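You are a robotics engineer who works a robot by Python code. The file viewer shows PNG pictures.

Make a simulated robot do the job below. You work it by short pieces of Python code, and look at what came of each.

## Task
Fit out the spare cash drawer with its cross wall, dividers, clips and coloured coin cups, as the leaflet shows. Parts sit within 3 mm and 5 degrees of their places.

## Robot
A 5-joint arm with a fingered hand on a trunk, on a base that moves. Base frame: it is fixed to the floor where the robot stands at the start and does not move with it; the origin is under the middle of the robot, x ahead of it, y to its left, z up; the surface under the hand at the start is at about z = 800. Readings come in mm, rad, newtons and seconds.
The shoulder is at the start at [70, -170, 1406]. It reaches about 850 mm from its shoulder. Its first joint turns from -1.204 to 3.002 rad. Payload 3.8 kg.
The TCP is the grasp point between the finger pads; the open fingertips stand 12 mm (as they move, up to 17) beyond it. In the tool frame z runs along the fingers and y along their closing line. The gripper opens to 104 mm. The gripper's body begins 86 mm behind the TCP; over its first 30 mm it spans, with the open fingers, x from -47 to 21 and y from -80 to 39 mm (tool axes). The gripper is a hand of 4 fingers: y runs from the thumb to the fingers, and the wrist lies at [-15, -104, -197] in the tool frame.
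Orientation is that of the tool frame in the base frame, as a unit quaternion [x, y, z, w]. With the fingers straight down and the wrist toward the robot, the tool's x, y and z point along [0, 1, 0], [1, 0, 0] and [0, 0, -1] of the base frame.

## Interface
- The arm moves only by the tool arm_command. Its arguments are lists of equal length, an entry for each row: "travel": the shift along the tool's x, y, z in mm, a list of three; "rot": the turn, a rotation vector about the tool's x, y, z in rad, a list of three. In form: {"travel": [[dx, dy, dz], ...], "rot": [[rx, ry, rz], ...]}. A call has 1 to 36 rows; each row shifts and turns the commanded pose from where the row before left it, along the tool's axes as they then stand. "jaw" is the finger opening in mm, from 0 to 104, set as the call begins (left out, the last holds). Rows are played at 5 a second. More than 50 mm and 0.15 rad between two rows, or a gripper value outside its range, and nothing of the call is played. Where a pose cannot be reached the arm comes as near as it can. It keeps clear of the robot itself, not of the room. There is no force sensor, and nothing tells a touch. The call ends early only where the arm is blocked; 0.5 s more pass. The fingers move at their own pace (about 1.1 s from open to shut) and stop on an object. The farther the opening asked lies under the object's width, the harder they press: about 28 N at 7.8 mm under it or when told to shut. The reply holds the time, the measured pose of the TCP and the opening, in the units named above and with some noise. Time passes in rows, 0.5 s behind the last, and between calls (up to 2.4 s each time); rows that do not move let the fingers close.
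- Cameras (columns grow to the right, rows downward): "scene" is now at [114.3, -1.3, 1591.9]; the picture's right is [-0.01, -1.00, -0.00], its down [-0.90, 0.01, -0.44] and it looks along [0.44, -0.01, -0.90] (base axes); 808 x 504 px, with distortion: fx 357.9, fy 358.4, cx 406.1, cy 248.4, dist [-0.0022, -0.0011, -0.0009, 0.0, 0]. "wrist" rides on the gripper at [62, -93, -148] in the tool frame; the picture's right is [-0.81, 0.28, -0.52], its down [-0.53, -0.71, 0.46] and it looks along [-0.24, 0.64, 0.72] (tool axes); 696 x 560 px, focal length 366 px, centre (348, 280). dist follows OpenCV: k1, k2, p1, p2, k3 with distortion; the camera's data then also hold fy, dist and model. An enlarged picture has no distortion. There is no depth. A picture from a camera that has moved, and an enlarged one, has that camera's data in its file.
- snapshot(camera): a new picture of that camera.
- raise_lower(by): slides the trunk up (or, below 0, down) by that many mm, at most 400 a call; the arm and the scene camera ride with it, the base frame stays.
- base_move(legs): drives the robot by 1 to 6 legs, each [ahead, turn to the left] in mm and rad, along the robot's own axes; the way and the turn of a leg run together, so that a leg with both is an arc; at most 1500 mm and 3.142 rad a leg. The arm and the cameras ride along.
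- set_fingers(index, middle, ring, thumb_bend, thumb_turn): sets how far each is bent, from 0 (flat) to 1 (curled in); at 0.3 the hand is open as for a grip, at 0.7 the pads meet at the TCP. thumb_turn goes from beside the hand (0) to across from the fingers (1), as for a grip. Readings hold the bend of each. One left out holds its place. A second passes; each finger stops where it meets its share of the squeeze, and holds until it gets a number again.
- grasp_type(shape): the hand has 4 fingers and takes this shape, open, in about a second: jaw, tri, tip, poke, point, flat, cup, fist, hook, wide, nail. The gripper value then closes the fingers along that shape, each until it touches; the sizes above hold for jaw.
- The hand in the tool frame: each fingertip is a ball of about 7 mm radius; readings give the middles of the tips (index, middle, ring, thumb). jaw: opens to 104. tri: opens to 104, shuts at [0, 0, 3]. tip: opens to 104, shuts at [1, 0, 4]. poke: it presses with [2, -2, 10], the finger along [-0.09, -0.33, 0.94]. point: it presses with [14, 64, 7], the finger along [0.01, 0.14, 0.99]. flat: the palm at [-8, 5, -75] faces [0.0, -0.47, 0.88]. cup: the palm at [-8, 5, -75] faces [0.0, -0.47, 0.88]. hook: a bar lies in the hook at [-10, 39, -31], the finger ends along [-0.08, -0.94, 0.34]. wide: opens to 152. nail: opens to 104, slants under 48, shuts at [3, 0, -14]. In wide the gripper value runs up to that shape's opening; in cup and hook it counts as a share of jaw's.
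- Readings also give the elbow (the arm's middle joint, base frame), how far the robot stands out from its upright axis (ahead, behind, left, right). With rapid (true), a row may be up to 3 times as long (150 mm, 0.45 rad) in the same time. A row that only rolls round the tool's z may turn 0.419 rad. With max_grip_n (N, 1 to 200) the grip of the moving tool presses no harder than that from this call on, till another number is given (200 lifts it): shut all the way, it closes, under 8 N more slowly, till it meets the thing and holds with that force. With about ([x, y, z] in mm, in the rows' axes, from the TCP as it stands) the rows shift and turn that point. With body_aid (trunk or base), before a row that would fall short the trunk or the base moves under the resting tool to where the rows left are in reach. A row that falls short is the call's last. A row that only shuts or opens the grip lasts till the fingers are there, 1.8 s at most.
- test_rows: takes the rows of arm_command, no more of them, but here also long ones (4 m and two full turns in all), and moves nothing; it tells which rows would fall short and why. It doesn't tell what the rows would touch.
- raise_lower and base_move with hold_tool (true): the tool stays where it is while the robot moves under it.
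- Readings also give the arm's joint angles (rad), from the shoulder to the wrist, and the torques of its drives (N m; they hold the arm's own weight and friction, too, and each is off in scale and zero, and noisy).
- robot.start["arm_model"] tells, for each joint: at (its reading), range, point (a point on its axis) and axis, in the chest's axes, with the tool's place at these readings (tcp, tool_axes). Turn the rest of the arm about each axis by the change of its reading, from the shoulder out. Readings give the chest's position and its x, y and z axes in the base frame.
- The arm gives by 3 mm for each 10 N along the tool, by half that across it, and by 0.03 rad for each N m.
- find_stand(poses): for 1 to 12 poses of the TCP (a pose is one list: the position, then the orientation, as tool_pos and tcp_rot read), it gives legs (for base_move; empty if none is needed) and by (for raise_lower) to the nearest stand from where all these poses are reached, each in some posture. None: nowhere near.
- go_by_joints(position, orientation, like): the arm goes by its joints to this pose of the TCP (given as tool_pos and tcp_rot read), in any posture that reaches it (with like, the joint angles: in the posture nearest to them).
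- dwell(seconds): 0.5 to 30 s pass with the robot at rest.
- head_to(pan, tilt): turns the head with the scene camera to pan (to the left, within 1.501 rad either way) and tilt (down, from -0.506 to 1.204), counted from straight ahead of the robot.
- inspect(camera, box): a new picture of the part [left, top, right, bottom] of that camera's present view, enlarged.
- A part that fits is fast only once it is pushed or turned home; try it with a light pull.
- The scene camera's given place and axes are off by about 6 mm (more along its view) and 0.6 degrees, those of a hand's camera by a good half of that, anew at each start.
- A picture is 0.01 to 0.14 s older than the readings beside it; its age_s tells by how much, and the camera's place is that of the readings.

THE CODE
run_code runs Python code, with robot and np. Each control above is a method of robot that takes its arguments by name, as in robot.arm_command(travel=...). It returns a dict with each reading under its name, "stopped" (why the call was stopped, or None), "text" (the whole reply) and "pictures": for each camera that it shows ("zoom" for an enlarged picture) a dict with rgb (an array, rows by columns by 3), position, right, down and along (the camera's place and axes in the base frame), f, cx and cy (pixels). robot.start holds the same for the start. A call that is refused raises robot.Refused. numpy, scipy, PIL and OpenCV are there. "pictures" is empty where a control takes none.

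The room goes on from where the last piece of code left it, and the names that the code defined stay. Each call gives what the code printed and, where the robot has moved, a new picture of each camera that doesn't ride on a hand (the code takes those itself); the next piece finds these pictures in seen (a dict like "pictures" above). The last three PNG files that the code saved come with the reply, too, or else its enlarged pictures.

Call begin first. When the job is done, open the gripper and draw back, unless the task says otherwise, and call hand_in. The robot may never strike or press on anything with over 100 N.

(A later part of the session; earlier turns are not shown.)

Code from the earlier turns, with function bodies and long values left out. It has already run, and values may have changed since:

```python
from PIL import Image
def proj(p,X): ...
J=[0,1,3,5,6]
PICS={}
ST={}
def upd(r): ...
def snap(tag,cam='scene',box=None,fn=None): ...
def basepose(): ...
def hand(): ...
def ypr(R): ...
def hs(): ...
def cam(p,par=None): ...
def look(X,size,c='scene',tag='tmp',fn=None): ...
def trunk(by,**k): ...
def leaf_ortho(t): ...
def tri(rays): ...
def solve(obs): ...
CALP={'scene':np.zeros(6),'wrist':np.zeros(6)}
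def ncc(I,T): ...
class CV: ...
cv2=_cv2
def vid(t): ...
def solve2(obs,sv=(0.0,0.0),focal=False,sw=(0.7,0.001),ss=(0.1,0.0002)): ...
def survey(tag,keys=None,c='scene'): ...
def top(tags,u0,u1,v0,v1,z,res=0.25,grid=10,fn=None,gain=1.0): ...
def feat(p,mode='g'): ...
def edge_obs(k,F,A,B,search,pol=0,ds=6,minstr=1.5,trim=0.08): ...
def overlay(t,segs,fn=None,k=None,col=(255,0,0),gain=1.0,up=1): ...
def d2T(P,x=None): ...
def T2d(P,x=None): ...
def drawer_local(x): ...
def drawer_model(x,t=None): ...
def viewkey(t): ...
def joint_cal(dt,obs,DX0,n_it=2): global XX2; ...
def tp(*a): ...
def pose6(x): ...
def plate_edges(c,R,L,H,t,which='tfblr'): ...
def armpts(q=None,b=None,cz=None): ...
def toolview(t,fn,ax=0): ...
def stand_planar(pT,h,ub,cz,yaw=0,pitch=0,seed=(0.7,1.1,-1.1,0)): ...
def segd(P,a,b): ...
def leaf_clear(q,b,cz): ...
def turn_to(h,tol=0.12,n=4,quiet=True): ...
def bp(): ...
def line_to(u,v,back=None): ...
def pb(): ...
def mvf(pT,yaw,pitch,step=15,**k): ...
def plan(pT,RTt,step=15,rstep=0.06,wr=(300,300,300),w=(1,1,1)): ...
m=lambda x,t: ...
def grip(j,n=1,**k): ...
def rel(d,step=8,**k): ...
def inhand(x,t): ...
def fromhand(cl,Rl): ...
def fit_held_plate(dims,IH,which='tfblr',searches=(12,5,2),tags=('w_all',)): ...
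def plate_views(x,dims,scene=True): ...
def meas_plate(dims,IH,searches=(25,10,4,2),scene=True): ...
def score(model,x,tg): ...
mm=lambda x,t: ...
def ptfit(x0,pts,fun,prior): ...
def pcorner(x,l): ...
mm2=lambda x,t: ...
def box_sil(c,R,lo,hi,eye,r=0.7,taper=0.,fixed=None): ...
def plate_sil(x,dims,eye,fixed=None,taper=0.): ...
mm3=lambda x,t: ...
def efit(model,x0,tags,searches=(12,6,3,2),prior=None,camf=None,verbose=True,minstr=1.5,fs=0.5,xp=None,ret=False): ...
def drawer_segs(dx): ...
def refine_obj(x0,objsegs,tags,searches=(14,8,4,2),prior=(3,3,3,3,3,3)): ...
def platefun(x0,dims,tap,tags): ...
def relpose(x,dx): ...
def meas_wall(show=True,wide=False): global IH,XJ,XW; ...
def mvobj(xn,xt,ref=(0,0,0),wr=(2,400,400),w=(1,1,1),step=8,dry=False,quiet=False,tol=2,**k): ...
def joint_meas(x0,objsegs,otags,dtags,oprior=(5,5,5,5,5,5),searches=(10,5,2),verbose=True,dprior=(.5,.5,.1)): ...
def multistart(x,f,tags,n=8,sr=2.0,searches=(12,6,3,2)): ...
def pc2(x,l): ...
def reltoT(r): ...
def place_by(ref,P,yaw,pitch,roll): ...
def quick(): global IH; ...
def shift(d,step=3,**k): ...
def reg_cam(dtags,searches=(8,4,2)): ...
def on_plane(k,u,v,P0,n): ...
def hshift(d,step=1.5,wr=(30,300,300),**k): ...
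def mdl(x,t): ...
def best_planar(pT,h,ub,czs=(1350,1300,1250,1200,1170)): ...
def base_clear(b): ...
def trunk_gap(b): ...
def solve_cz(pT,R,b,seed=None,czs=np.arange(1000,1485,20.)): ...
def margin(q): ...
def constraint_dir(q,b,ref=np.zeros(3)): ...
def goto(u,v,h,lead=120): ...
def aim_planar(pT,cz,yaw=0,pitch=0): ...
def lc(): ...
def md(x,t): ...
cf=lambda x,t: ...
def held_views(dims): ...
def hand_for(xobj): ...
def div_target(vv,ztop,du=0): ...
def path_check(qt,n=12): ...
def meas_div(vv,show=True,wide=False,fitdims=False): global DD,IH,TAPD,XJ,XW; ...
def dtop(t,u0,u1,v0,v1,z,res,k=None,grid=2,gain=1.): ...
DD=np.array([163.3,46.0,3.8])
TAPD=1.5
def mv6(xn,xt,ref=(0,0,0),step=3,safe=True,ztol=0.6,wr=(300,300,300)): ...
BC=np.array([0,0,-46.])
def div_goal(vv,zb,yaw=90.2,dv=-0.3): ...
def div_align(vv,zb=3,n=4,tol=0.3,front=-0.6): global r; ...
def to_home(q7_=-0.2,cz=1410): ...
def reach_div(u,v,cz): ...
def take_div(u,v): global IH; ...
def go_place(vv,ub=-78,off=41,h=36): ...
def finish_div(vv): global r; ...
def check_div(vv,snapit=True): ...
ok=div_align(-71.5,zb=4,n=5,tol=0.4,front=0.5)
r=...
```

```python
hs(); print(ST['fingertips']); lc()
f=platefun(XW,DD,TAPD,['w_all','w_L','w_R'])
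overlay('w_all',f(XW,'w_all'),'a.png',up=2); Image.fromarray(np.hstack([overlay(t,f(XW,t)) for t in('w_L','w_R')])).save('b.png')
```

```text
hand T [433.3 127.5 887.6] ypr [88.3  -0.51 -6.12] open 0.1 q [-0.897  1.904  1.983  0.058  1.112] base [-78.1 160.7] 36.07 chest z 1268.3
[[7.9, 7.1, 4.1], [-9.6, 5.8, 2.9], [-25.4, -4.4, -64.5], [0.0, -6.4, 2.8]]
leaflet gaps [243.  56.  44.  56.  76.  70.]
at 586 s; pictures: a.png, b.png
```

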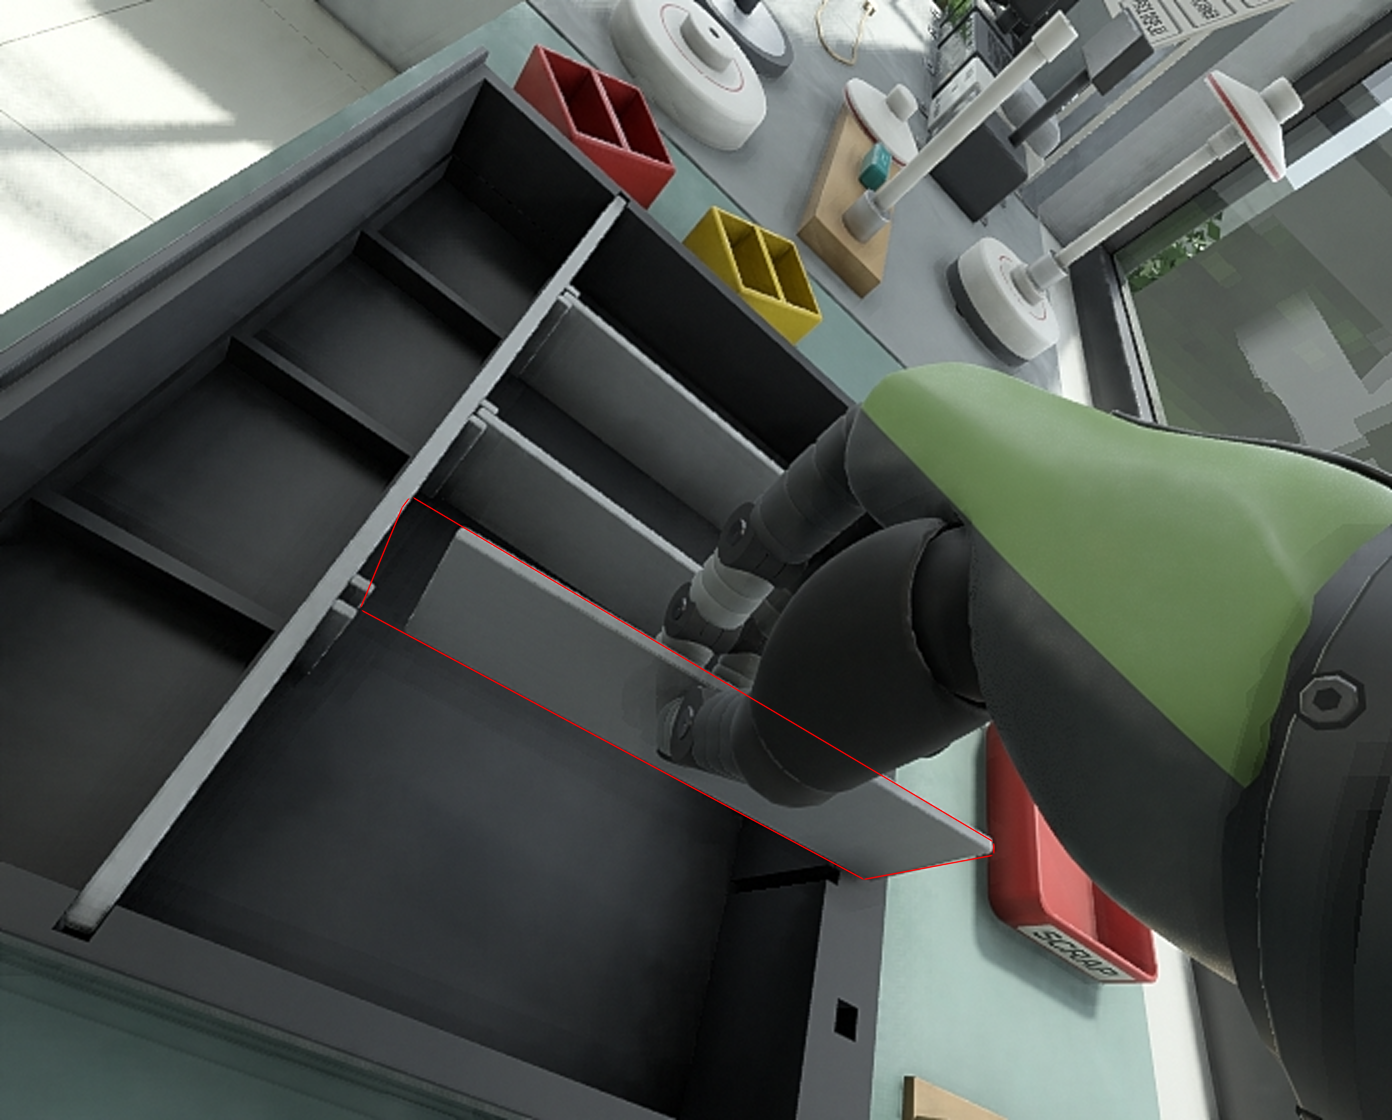

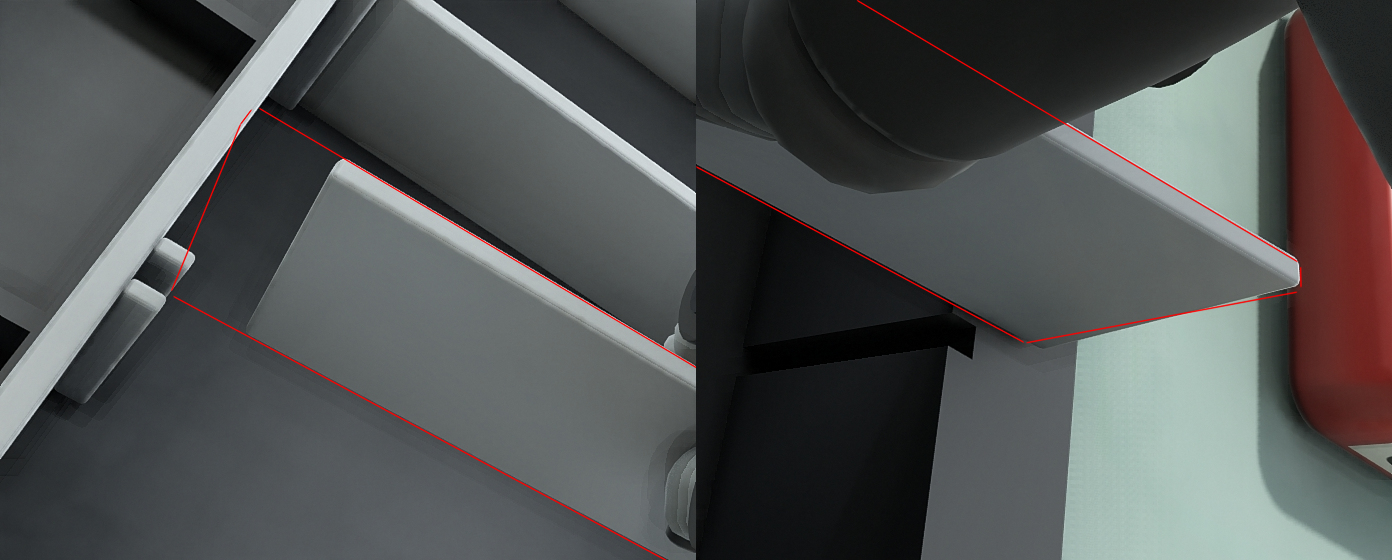

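```python
trunk(25); snap('w_all','wrist'); Image.fromarray(cv2.resize(PICS['w_all']['rgb'][200:500,150:550],None,fx=3,fy=3,interpolation=cv2.INTER_CUBIC)).save('a.png'); print(ST['fingertips'])
```

```text
[[7.9, 7.1, 4.1], [-9.0, 7.1, 4.9], [-25.4, -4.4, -64.5], [0.0, -6.4, 2.8]]
at 587 s; pictures: scene, a.png
```

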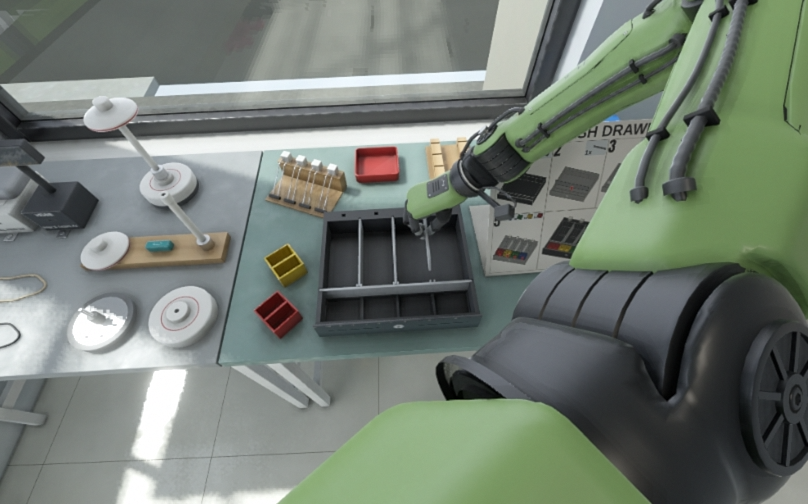

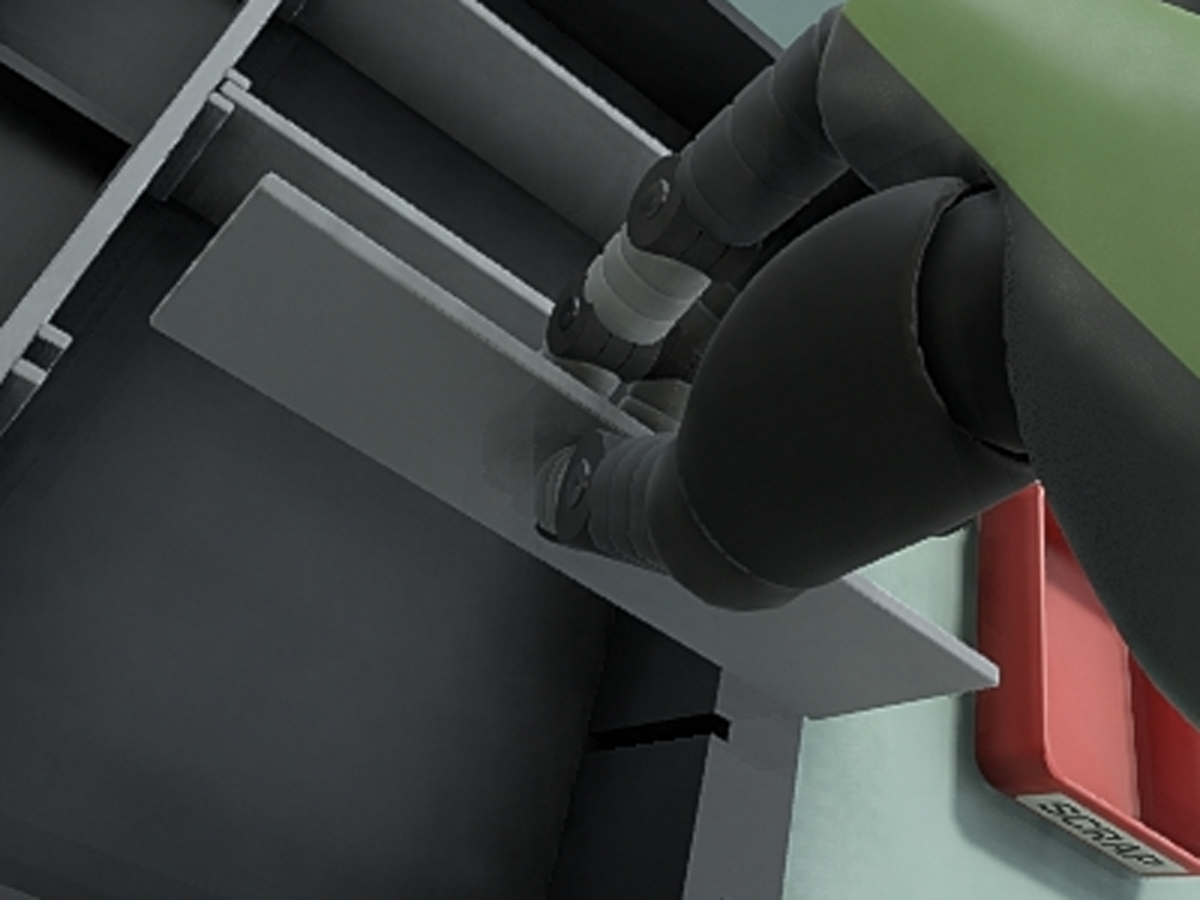

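```python
def pcd(x,l):
    c,R=pose6(x); return c+R@np.array([l[0]*DD[2]/2,l[1]*(DD[0]/2-TAPD*l[2]),-l[2]*DD[1]])
cv=lambda a,b:((a+.5)/3-.5+150,(b+.5)/3-.5+200)
p,Rh=hand(); x0=np.r_[p+[9,0,9],90,0,0]
x3=ptfit(x0,[('w_all',*cv(272,172),(1,1,0)),('w_all',*cv(151,322),(-1,1,1)),('w_all',*cv(998,684),(-1,-1,0)),('w_all',*cv(997,669),(1,-1,0)),('w_all',*cv(792,722),(-1,-1,1))],pcd,[5,5,5,20,20,20]); print(x3)
IH=inhand(x3,'w_all')
def support(segs,t,k=None,tol=1.5):
    k=k or cam(PICS[t]); F=feat(PICS[t]); out=[]
    for A,B,pol in segs:
        a,b=proj(k,np.array([A,B])); L=np.linalg.norm(b-a)
        P=edge_obs(k,F,A,B,3,pol,minstr=1.5); tt=(b-a)/L
        out.append(int((np.abs((P-a)@np.array([-tt[1],tt[0]]))<tol).sum()) if len(P) else 0)
    return out
def end_support(x,t,sign,k=None):
    eye=cam(PICS[t])['position']; segs,keys=plate_sil(x,DD,eye,None,TAPD)
    s=[sg for sg,ky in zip(segs,keys) if ky[0]==2 and ky[2]==sign]; k=k or cam(PICS[t])
    a,b=proj(k,np.array(s[0][:2])); return sum(support(s,t,k))/max(1,np.linalg.norm(b-a)/6)
def meas_div(vv,show=True,wide=False):
    global IH,XW,XJ
    x,ot=held_views(DD); f=platefun(x,DD,TAPD,ot); x00=x.copy()
    x,n=refine_obj(x,f,ot,searches=(8,4,2))
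    if min(end_support(x,'w_L',1),end_support(x,'w_R',-1))<0.5:
        x,n=multistart(x00,f,ot,n=8,sr=1.2,searches=(20,10,4,2))
    c,R=pose6(x); L,H,t=DD
    for nm,y in(('s_F',L/2-25),):
        if look(c+R@np.array([0,y,-H/2]),100,'scene',tag=nm) is not None: ot.append(nm)
    dt=list(ot)
    for nm,P,cm,s in(('w_sF',[8,vv,0],'wrist',80),('w_sB',[165,vv,0],'wrist',90),('w_B',[20,140,0],'wrist',160),('s_sF',[8,vv,0],'scene',100),('s_sB',[165,vv,0],'scene',100),('s_B',[60,130,0],'scene',200)):
        if look(d2T(P),s,cm,tag=nm) is not None: dt.append(nm)
    f=platefun(x,DD,TAPD,ot)
    XJ,model,camf=joint_meas(x,f,ot,dt,searches=(8,5,3,2)); XW=XJ[:6]
    sup=[end_support(XW,'w_L',1,camf(XJ,'w_L')),end_support(XW,'w_R',-1,camf(XJ,'w_R'))]
    r=relpose(XW,XJ[12:15]); c,R=pose6(r)
    print('div rel',r.round(2),'support',np.round(sup,2),'drawer',XJ[12:15].round(2))
    print(' bottom front',(c+R@[0,L/2-TAPD,-H]).round(2),'back',(c+R@[0,-L/2+TAPD,-H]).round(2))
    if show or min(sup)<0.4:
        f2=platefun(XW,DD,TAPD,dt); M=lambda t:f2(XW,t)+drawer_segs(XJ[12:15])
        Image.fromarray(np.hstack([overlay(t,M(t),k=camf(XJ,t),gain=1.3) for t in('w_sF','w_sB') if t in dt])).save('a.png')
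        Image.fromarray(np.hstack([overlay(t,M(t),k=camf(XJ,t),gain=1.3)[:,150:660] for t in('s_sF','s_sB') if t in dt])).save('b.png')
    assert min(sup)>=0.4,'poor fit'
    c,R=pose6(XW); p,Rh=hand(); IH=(Rh.T@(c-p),Rh.T@R)
    return r
r=meas_div(-71.5)
Image.fromarray(np.hstack([overlay(t,platefun(XW,DD,TAPD,[t])(XW,t),k=cam(PICS[t],CALP['wrist']+XJ[6:12]),gain=1.3) for t in('w_L','w_R')])).save('c.png')
```

```text
res [ 0.9 -0.4 -1.4  0.1 -1.7  1.3 -1.6 -0.2  4.  -0.8]
[445.831 128.049 923.718  90.192   2.819   2.319]
pts 2279 median px 0.22 inl 0.96
div rel [ 96.64 -63.12  64.06  89.93   3.45   1.23] support [1.   0.98] drawer [347.61 191.64  -0.17]
 bottom front [ 15.52 -65.69  19.87] back [175.79 -66.09  16.44]
at 587 s; pictures: a.png, b.png, c.png
```

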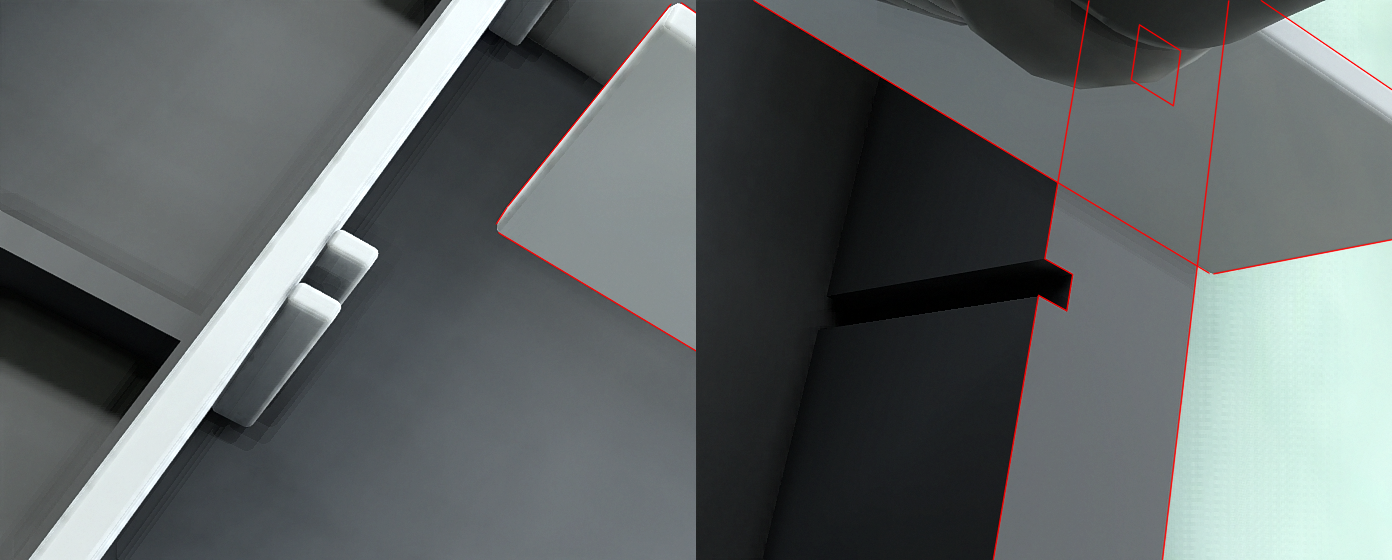

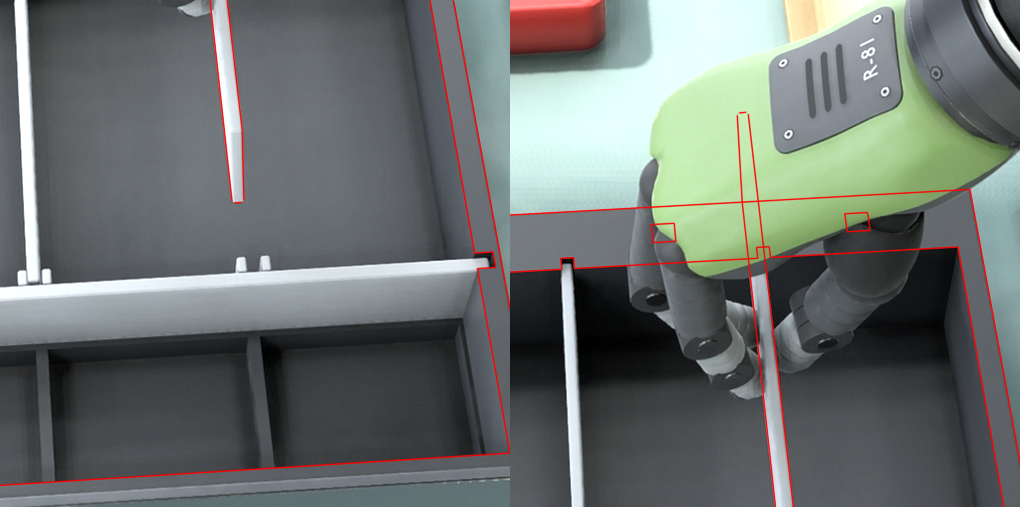

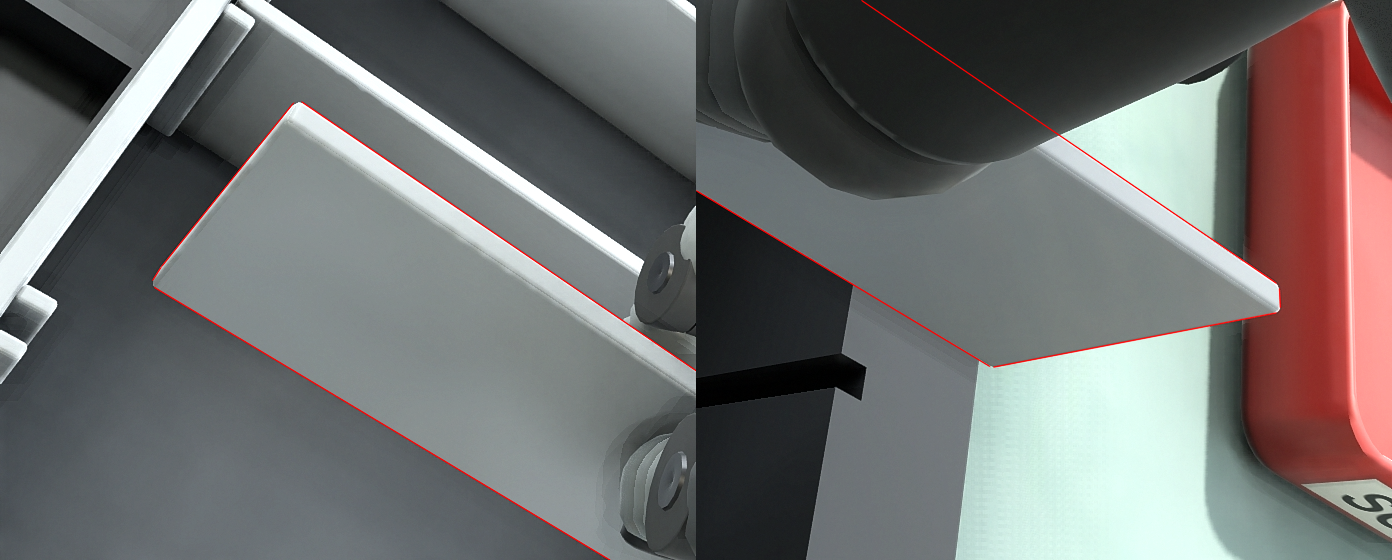

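```python
mv6(XW,div_goal(-71.5,10,yaw=89.8,dv=0.25),ref=BC); r=meas_div(-71.5,show=False)
ok=div_align(-71.5,zb=4.5,n=4,tol=0.42,front=0.5)
r=meas_div(-71.5); print(ok)
```

```text
mv6 trunk 2.6 resid [0. 0.] [-0.  0.  0.] marg 0.26
pts 2216 median px 0.21 inl 0.97
div rel [ 84.59 -70.8   56.08  90.48   0.24  -0.04] support [1.   0.99] drawer [347.57 191.67  -0.17]
 bottom front [  4.48 -71.67  10.03] back [164.77 -70.32  10.14]
 mv6 trunk -5.3 resid [-0. -0.] [ 0. -0. -0.] marg 0.26
pts 2212 median px 0.21 inl 0.97
div rel [ 85.46 -70.96  49.71  88.81  -0.19   0.43] support [0.99 0.98] drawer [347.61 191.62  -0.16]
 bottom front [  4.98 -69.14   4.32] back [165.25 -72.46   3.11]
 mv6 trunk 1.3 resid [0. 0.] [-0.  0.  0.] marg 0.26
pts 2225 median px 0.23 inl 0.97
div rel [ 84.75 -71.08  50.53  89.84   0.31  -0.02] support [0.98 0.98] drawer [347.62 191.61  -0.16]
 bottom front [  4.61 -71.11   4.51] back [164.91 -71.54   4.56]
aligned 0.11
pts 2219 median px 0.23 inl 0.97
div rel [ 84.74 -71.08  50.53  89.84   0.3   -0.03] support [0.99 0.98] drawer [347.62 191.6   -0.16]
 bottom front [  4.61 -71.1    4.5 ] back [164.91 -71.55   4.57]
True
at 595 s; pictures: scene, a.png, b.png
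```

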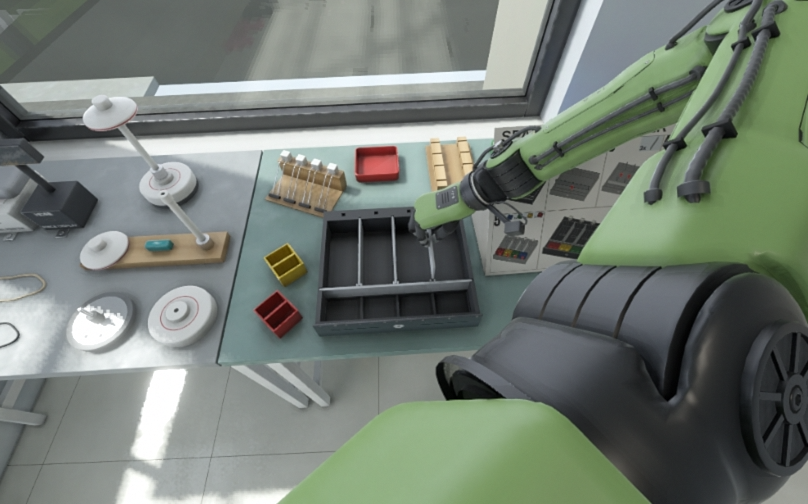

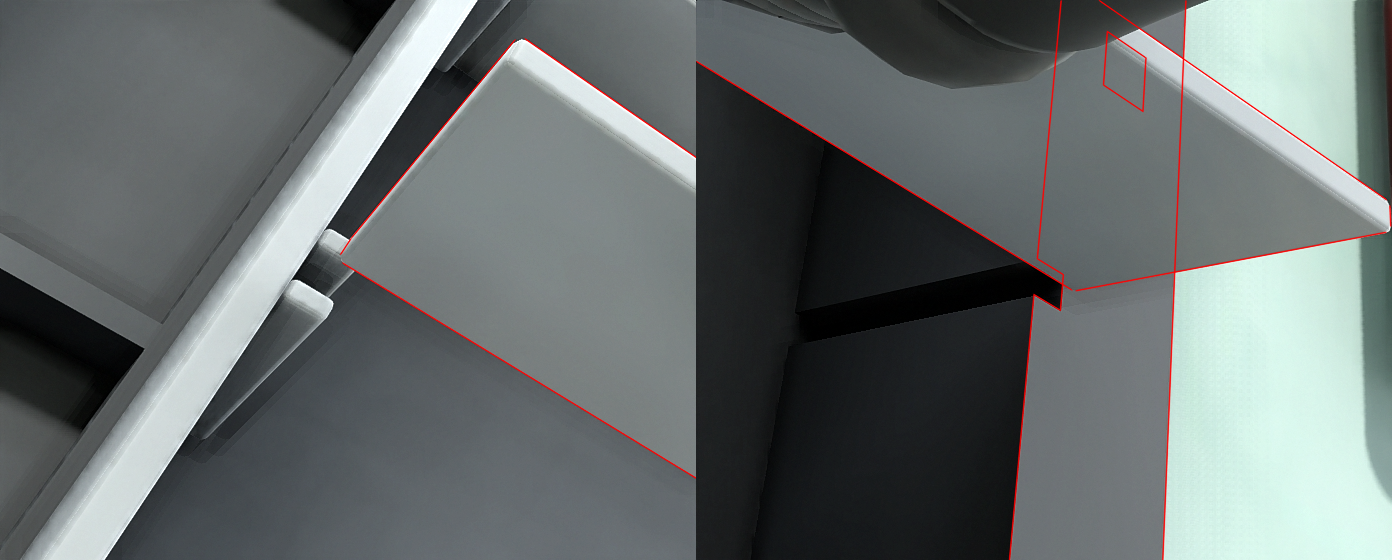

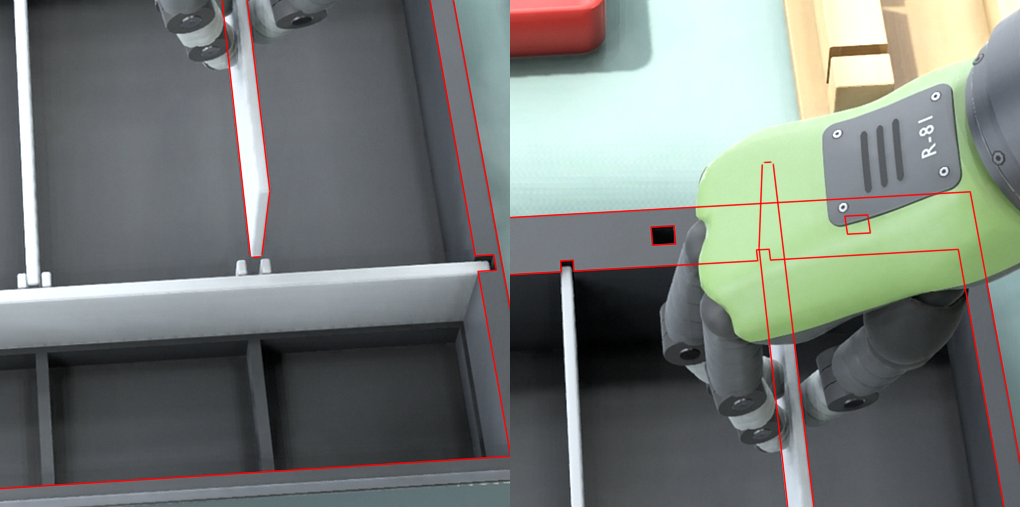

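```python
trunk(-12.5); r=meas_div(-71.5); print(ST['fingertips'])
```

```text
pts 2263 median px 0.21 inl 0.98
div rel [ 84.47 -72.    38.31  89.67  -0.61  -0.11] support [0.92 0.92] drawer [347.6  191.63  -0.15]
 bottom front [  4.42 -71.05  -7.85] back [164.72 -71.97  -7.53]
[[7.9, 7.1, 4.1], [-9.0, 7.1, 4.9], [-25.4, -4.4, -64.5], [0.0, -6.4, 2.8]]
at 596 s; pictures: scene, a.png, b.png
```

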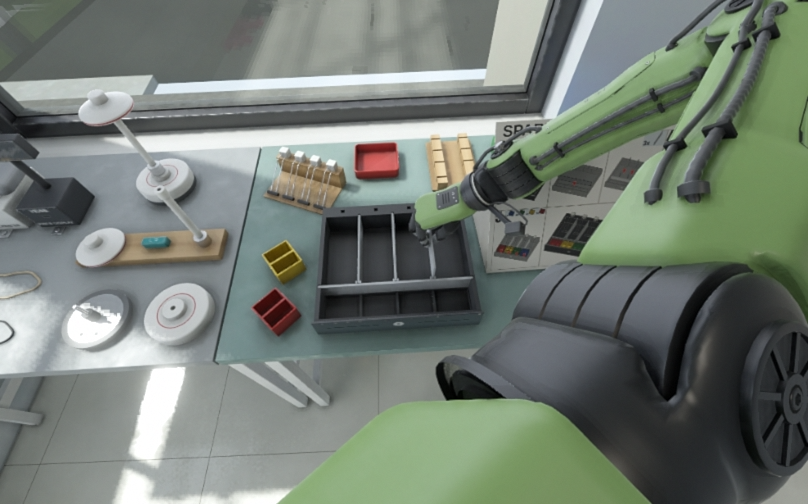

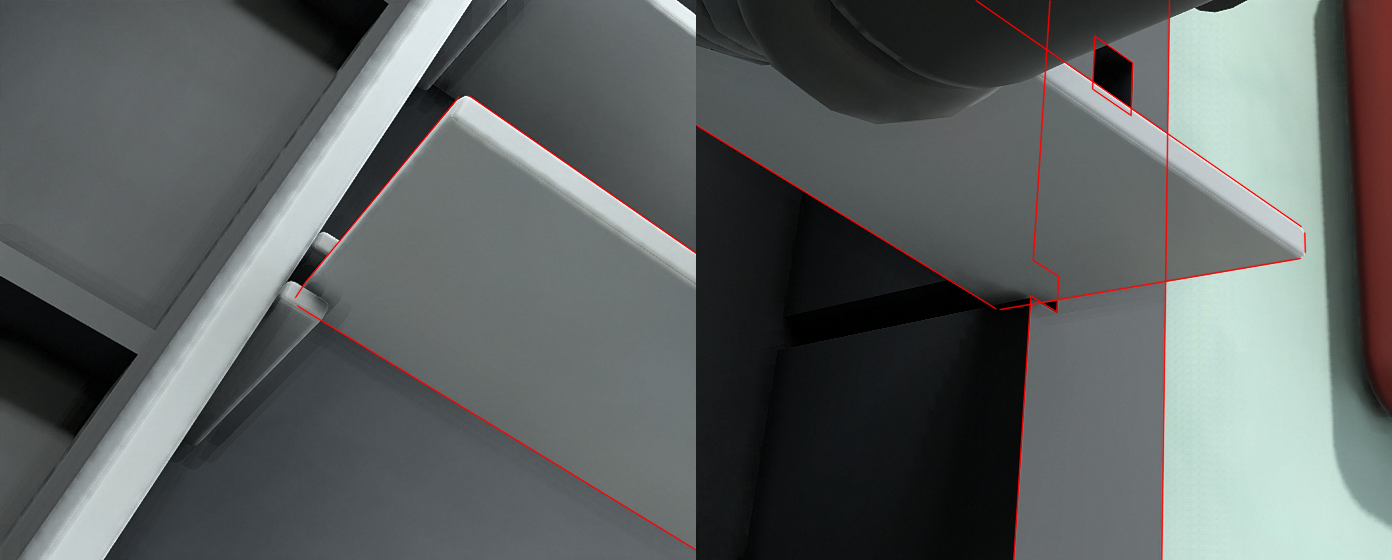

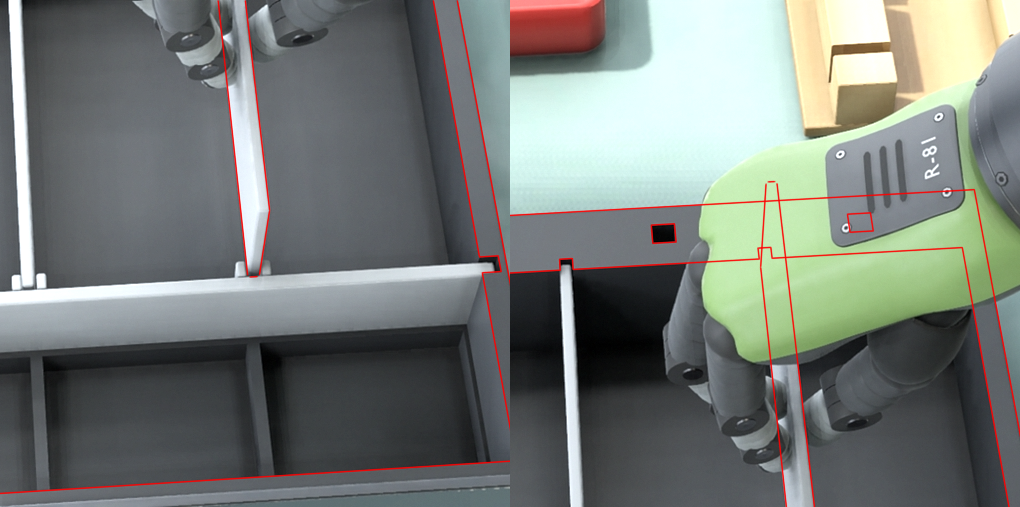

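```python
z0=r[2]; trunk(-20); snap('w_all','wrist'); x=fromhand(*IH); f=platefun(x,DD,TAPD,['w_all']); overlay('w_all',f(x,'w_all'),'c.png')
look(pose6(x)[0]+[-70,0,-10],90,'wrist',tag='w_L'); sup=support(platefun(x,DD,TAPD,['w_L'])(x,'w_L'),'w_L',tol=3); print(sup); lc()
if max(sup)>30:
    trunk(-(z0-20+1.5)); print(ST['joint torques']); lc(); grip(15); trunk(60); check_div(-71.5)
```

```text
[0, 2, 0, 74, 0, 11]
leaflet gaps [228.  55.  34.  46.  67.  63.]
[8.67, 5.4, 0.09, 1.17, 0.21, 0.39, -0.01]
leaflet gaps [214.  45.  27.  40.  67.  55.]
open 14.0 [0.64, 0.64, 0.95, 0.65, 1.0] [[9.1, 14.0, 4.3], [-9.2, 15.0, 3.6], [-24.8, -7.2, -54.8], [0.1, -14.9, 2.9]]
pts 1253 median px 0.29 inl 0.99
pts 258 median px 0.11 inl 1.0
top front, back z; v [ -1.78  -1.58 -72.47 -72.15] drawer [347.798 191.725  -0.152]
at 603 s; pictures: scene, c.png, a.png, b.png
```

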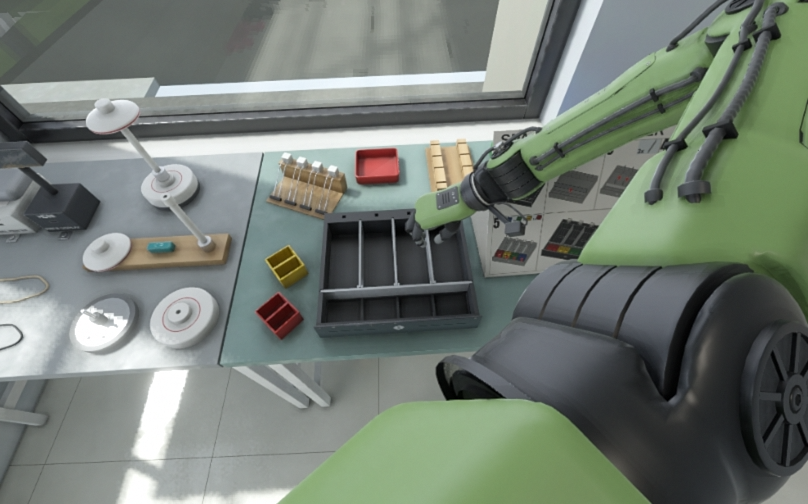

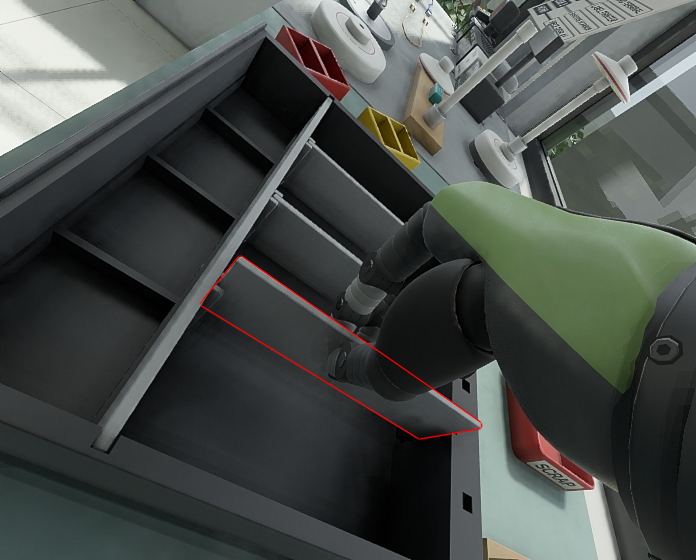

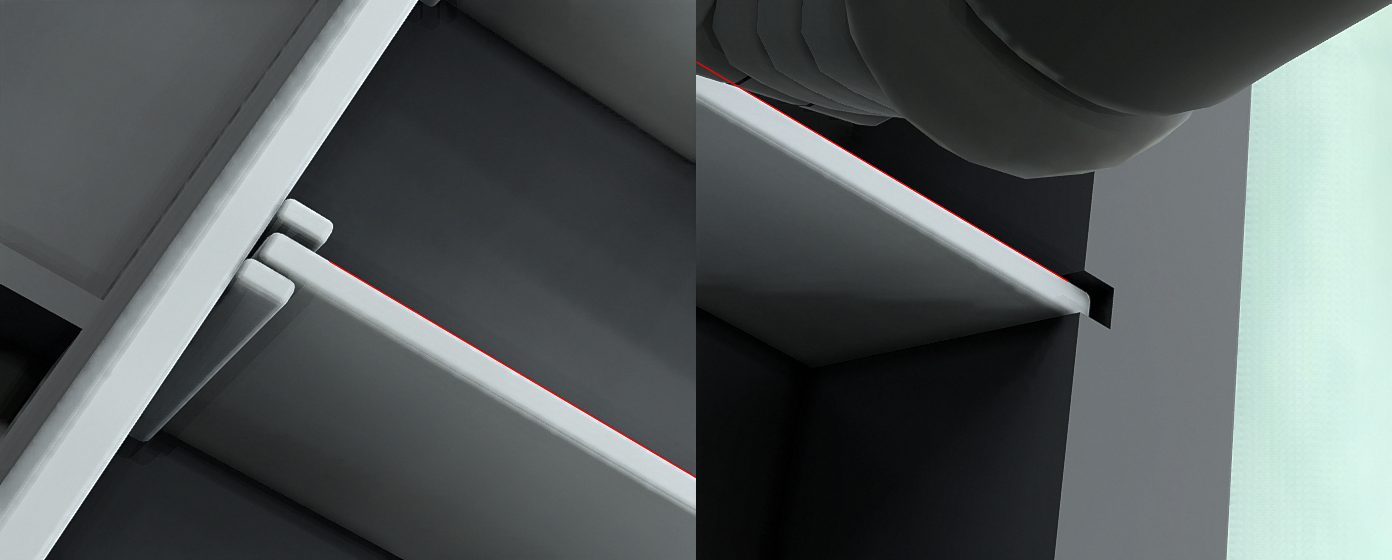

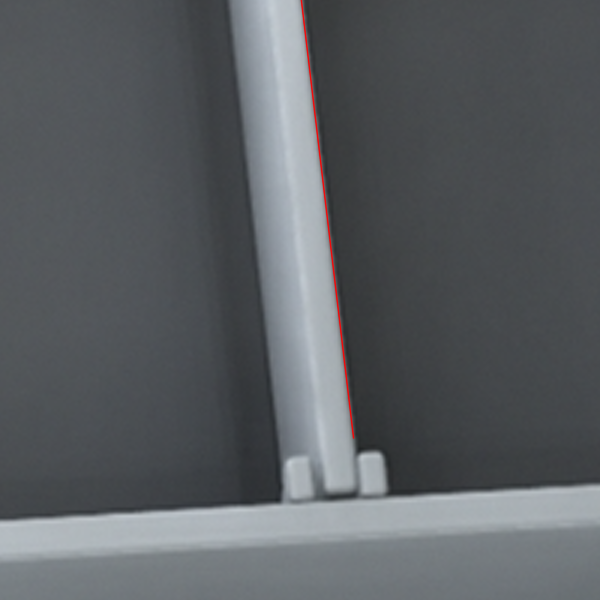

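```python
look([660,390,850],200,tag='D_clips',fn='a.png'); survey('D',['yel','red','blue'])
for t in('v0_4','B_clips'): print(t)
pts={'r1L':(('v0_4',168,274),('B_clips',138,422)),'r1R':(('v0_4',216,307),('B_clips',202,434)),'r4L':(('v0_4',381,427),('B_clips',414,483)),'r4R':(('v0_4',433,462),('B_clips',483,494)),
'c1top':(('v0_4',301,67),('B_clips',245,184)),'c2top':(('v0_4',373,113),('B_clips',333,201)),'c3top':(('v0_4',448,162),('B_clips',422,218)),'c4top':(('v0_4',526,211),('B_clips',515,237)),
'bend4L':(('v0_4',470,263),('B_clips',481,287)),'bend4R':(('v0_4',497,281),('B_clips',513,294)),'w4L':(('v0_4',502,237),('B_clips',493,268)),'blockFR':(('v0_4',552,290),('B_clips',554,296)),'blockBR':(('v0_4',593,250),('B_clips',577,258))}
for n,a in pts.items(): X,e=tp(*a); print(n,X.round(1),round(e,2))
```

```text
v0_4
B_clips
r1L [641.3 493.2 806.5] 0.02
r1R [628.4 465.3 808.3] 0.2
r4L [588.7 377.  805.9] 0.05
r4R [575.2 348.7 809.4] 0.17
c1top [709.6 441.  873.4] 0.62
c2top [693.2 403.2 873. ] 0.12
c3top [677.  365.4 871.9] 0.17
c4top [661.4 327.1 870. ] 0.49
bend4L [632.4 341.3 869.7] 0.42
bend4R [627.3 328.5 868.6] 0.39
w4L [655.7 337.4 858.6] 0.07
blockFR [640.5 312.6 852. ] 0.59
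blockBR [663.2 302.1 851.9] 0.07
at 603 s; pictures: a.png
```

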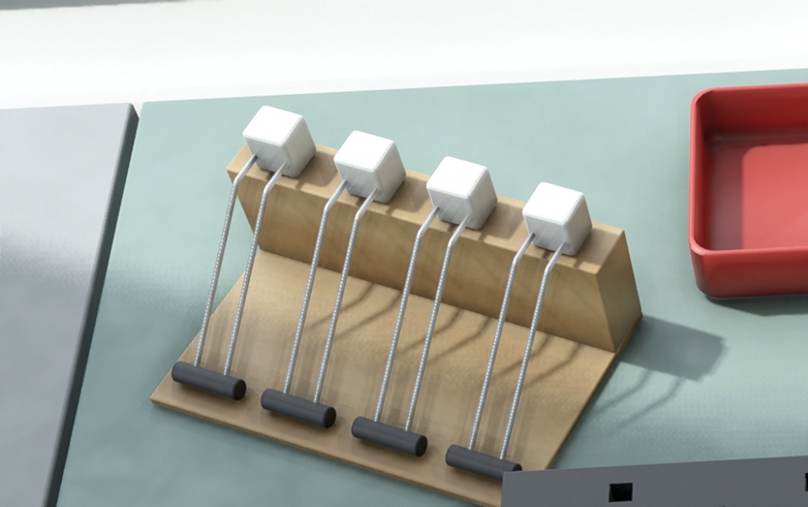

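```python
to_home(q7_=0.28)
CLIPS=[np.array([709.6,441.0]),np.array([693.3,403.1]),np.array([677.1,365.2]),np.array([660.9,327.3])]
for c in CLIPS:
    for ub,cz in((-20,1300),(-15,1220),(-10,1170)):
        q,bt,e=stand_planar(np.r_[c,868],-10,ub,cz,yaw=-23)
        if e<0.01 and q[3]>0.55: print(c,ub,cz,q[J],bt,base_clear(bt).round(),ypr(armpts(q,bt,cz)[2]).round(1)); break
k1=cam(PICS['legs']); k2=cam(PICS['c2'])
print('post top',tp(('legs',339,142),('c2',246,155)),'lamp',tp(('legs',279,67),('c2',241,122)))
upd(robot.grasp_type(shape='tip')); upd(robot.arm_command(travel=[[0,0,0]],rot=[[0,0,0]],jaw=32))
q,bt,e=stand_planar(np.r_[CLIPS[3],868],-10,-20,1300,yaw=-23)
```

```text
path: tcp min [ 375.  110. 1018.] max [ 500.  313. 1071.] leaflet gap 60
hand T [ 375.6  311.8 1071.9] ypr [23.38  1.06  9.67] open 14.0 q [ 0.103  0.     2.302 -1.759  0.281] base [-78.4 162.3] 36.07 chest z 1409.8
[709.6 441. ] -15 1220 [ 0.952  0.     0.765 -1.052  0.286] [-15.    716.091  -0.175] 48.0 [-23.   0.  10.]
[693.3 403.1] -15 1220 [ 0.873  0.     0.925 -1.132  0.286] [-15.    675.313  -0.175] 41.0 [-23.   0.  10.]
[677.1 365.2] -20 1300 [ 0.813  0.     0.76  -0.908  0.286] [-20.    635.465  -0.175] 39.0 [-23.  -0.  10.]
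[660.9 327.3] -20 1300 [ 0.733  0.     0.913 -0.981  0.286] [-20.    594.704  -0.175] 32.0 [-23.   0.  10.]
post top (array([ 452.552,  581.12 , 1075.994]), np.float64(23.140469934225848)) lamp (array([ 669.335,  731.801, 1038.42 ]), np.float64(0.08454744402012794))
at 615 s; pictures: scene
```

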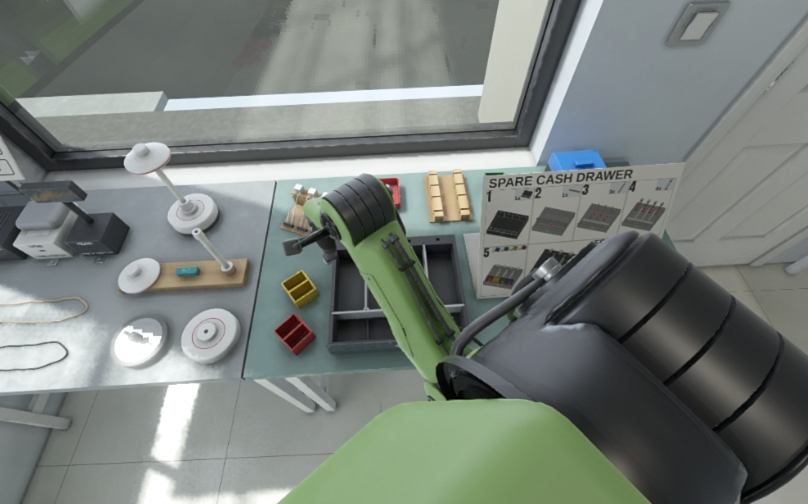

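```python
snap('t'); print('post top',tp(('legs',339,142),('t',196,232)))
upd(robot.head_to(pan=-0.3,tilt=0.8))
goto(bt[0],bt[1],-10,lead=120); hs()
```

```text
post top (array([490.534, 601.493, 991.449]), np.float64(0.09191825195159355))
base [-21.1 594.9] -10.05
hand T [ 401.4  372.4 1072.6] ypr [-22.74   1.12   9.63] open 30.4 q [ 0.099 -0.002  2.302 -1.756  0.279] base [-21.1 594.9] -10.05 chest z 1410.2
at 636 s; pictures: scene
```

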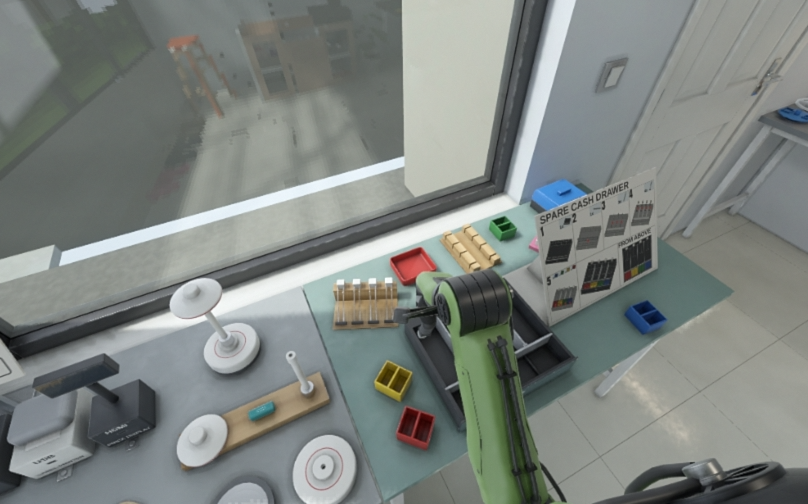

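```python
look([660,390,850],200,tag='E_clips'); survey('E',['green','yel','red','blue'])
trunk(1300-ST['chest position'][2]); look([660,390,850],170,tag='F_clips')
mvf([600,340,950],-23,0); look([660,340,850],130,'wrist',tag='K1')
mvf(np.r_[CLIPS[3],915],-23,0)
snap('w_all','wrist',fn='a.png'); look(np.r_[CLIPS[3],858]+[-10,0,0],70,'wrist',tag='K2',fn='b.png'); look(np.r_[CLIPS[2],858]+[-35,10,-20],150,'wrist',tag='K3',fn='c.png'); print(ST['fingertips'])
```

```text
resid [-0. -0. -0.] [ 0. -0.  0.]
hand T [600.9 339.7 951.6] ypr [-22.93   0.35  10.26] open 30.4 q [ 0.581 -0.005  1.482 -1.401  0.286] base [-21.2 594.6] -10.04 chest z 1302.9
 resid [0. 0. 0.] [-0.  0. -0.]
hand T [660.5 328.2 914.7] ypr [-22.95  -0.12  10.15] open 30.4 q [ 0.742 -0.002  1.049 -1.121  0.286] base [-21.1 594.5] -10.04 chest z 1302.9
[[-0.3, 22.7, 3.8], [-9.0, -4.7, -47.0], [-24.7, -6.8, -56.3], [-0.6, -24.5, 2.3]]
at 644 s; pictures: scene, a.png, b.png, c.png
```

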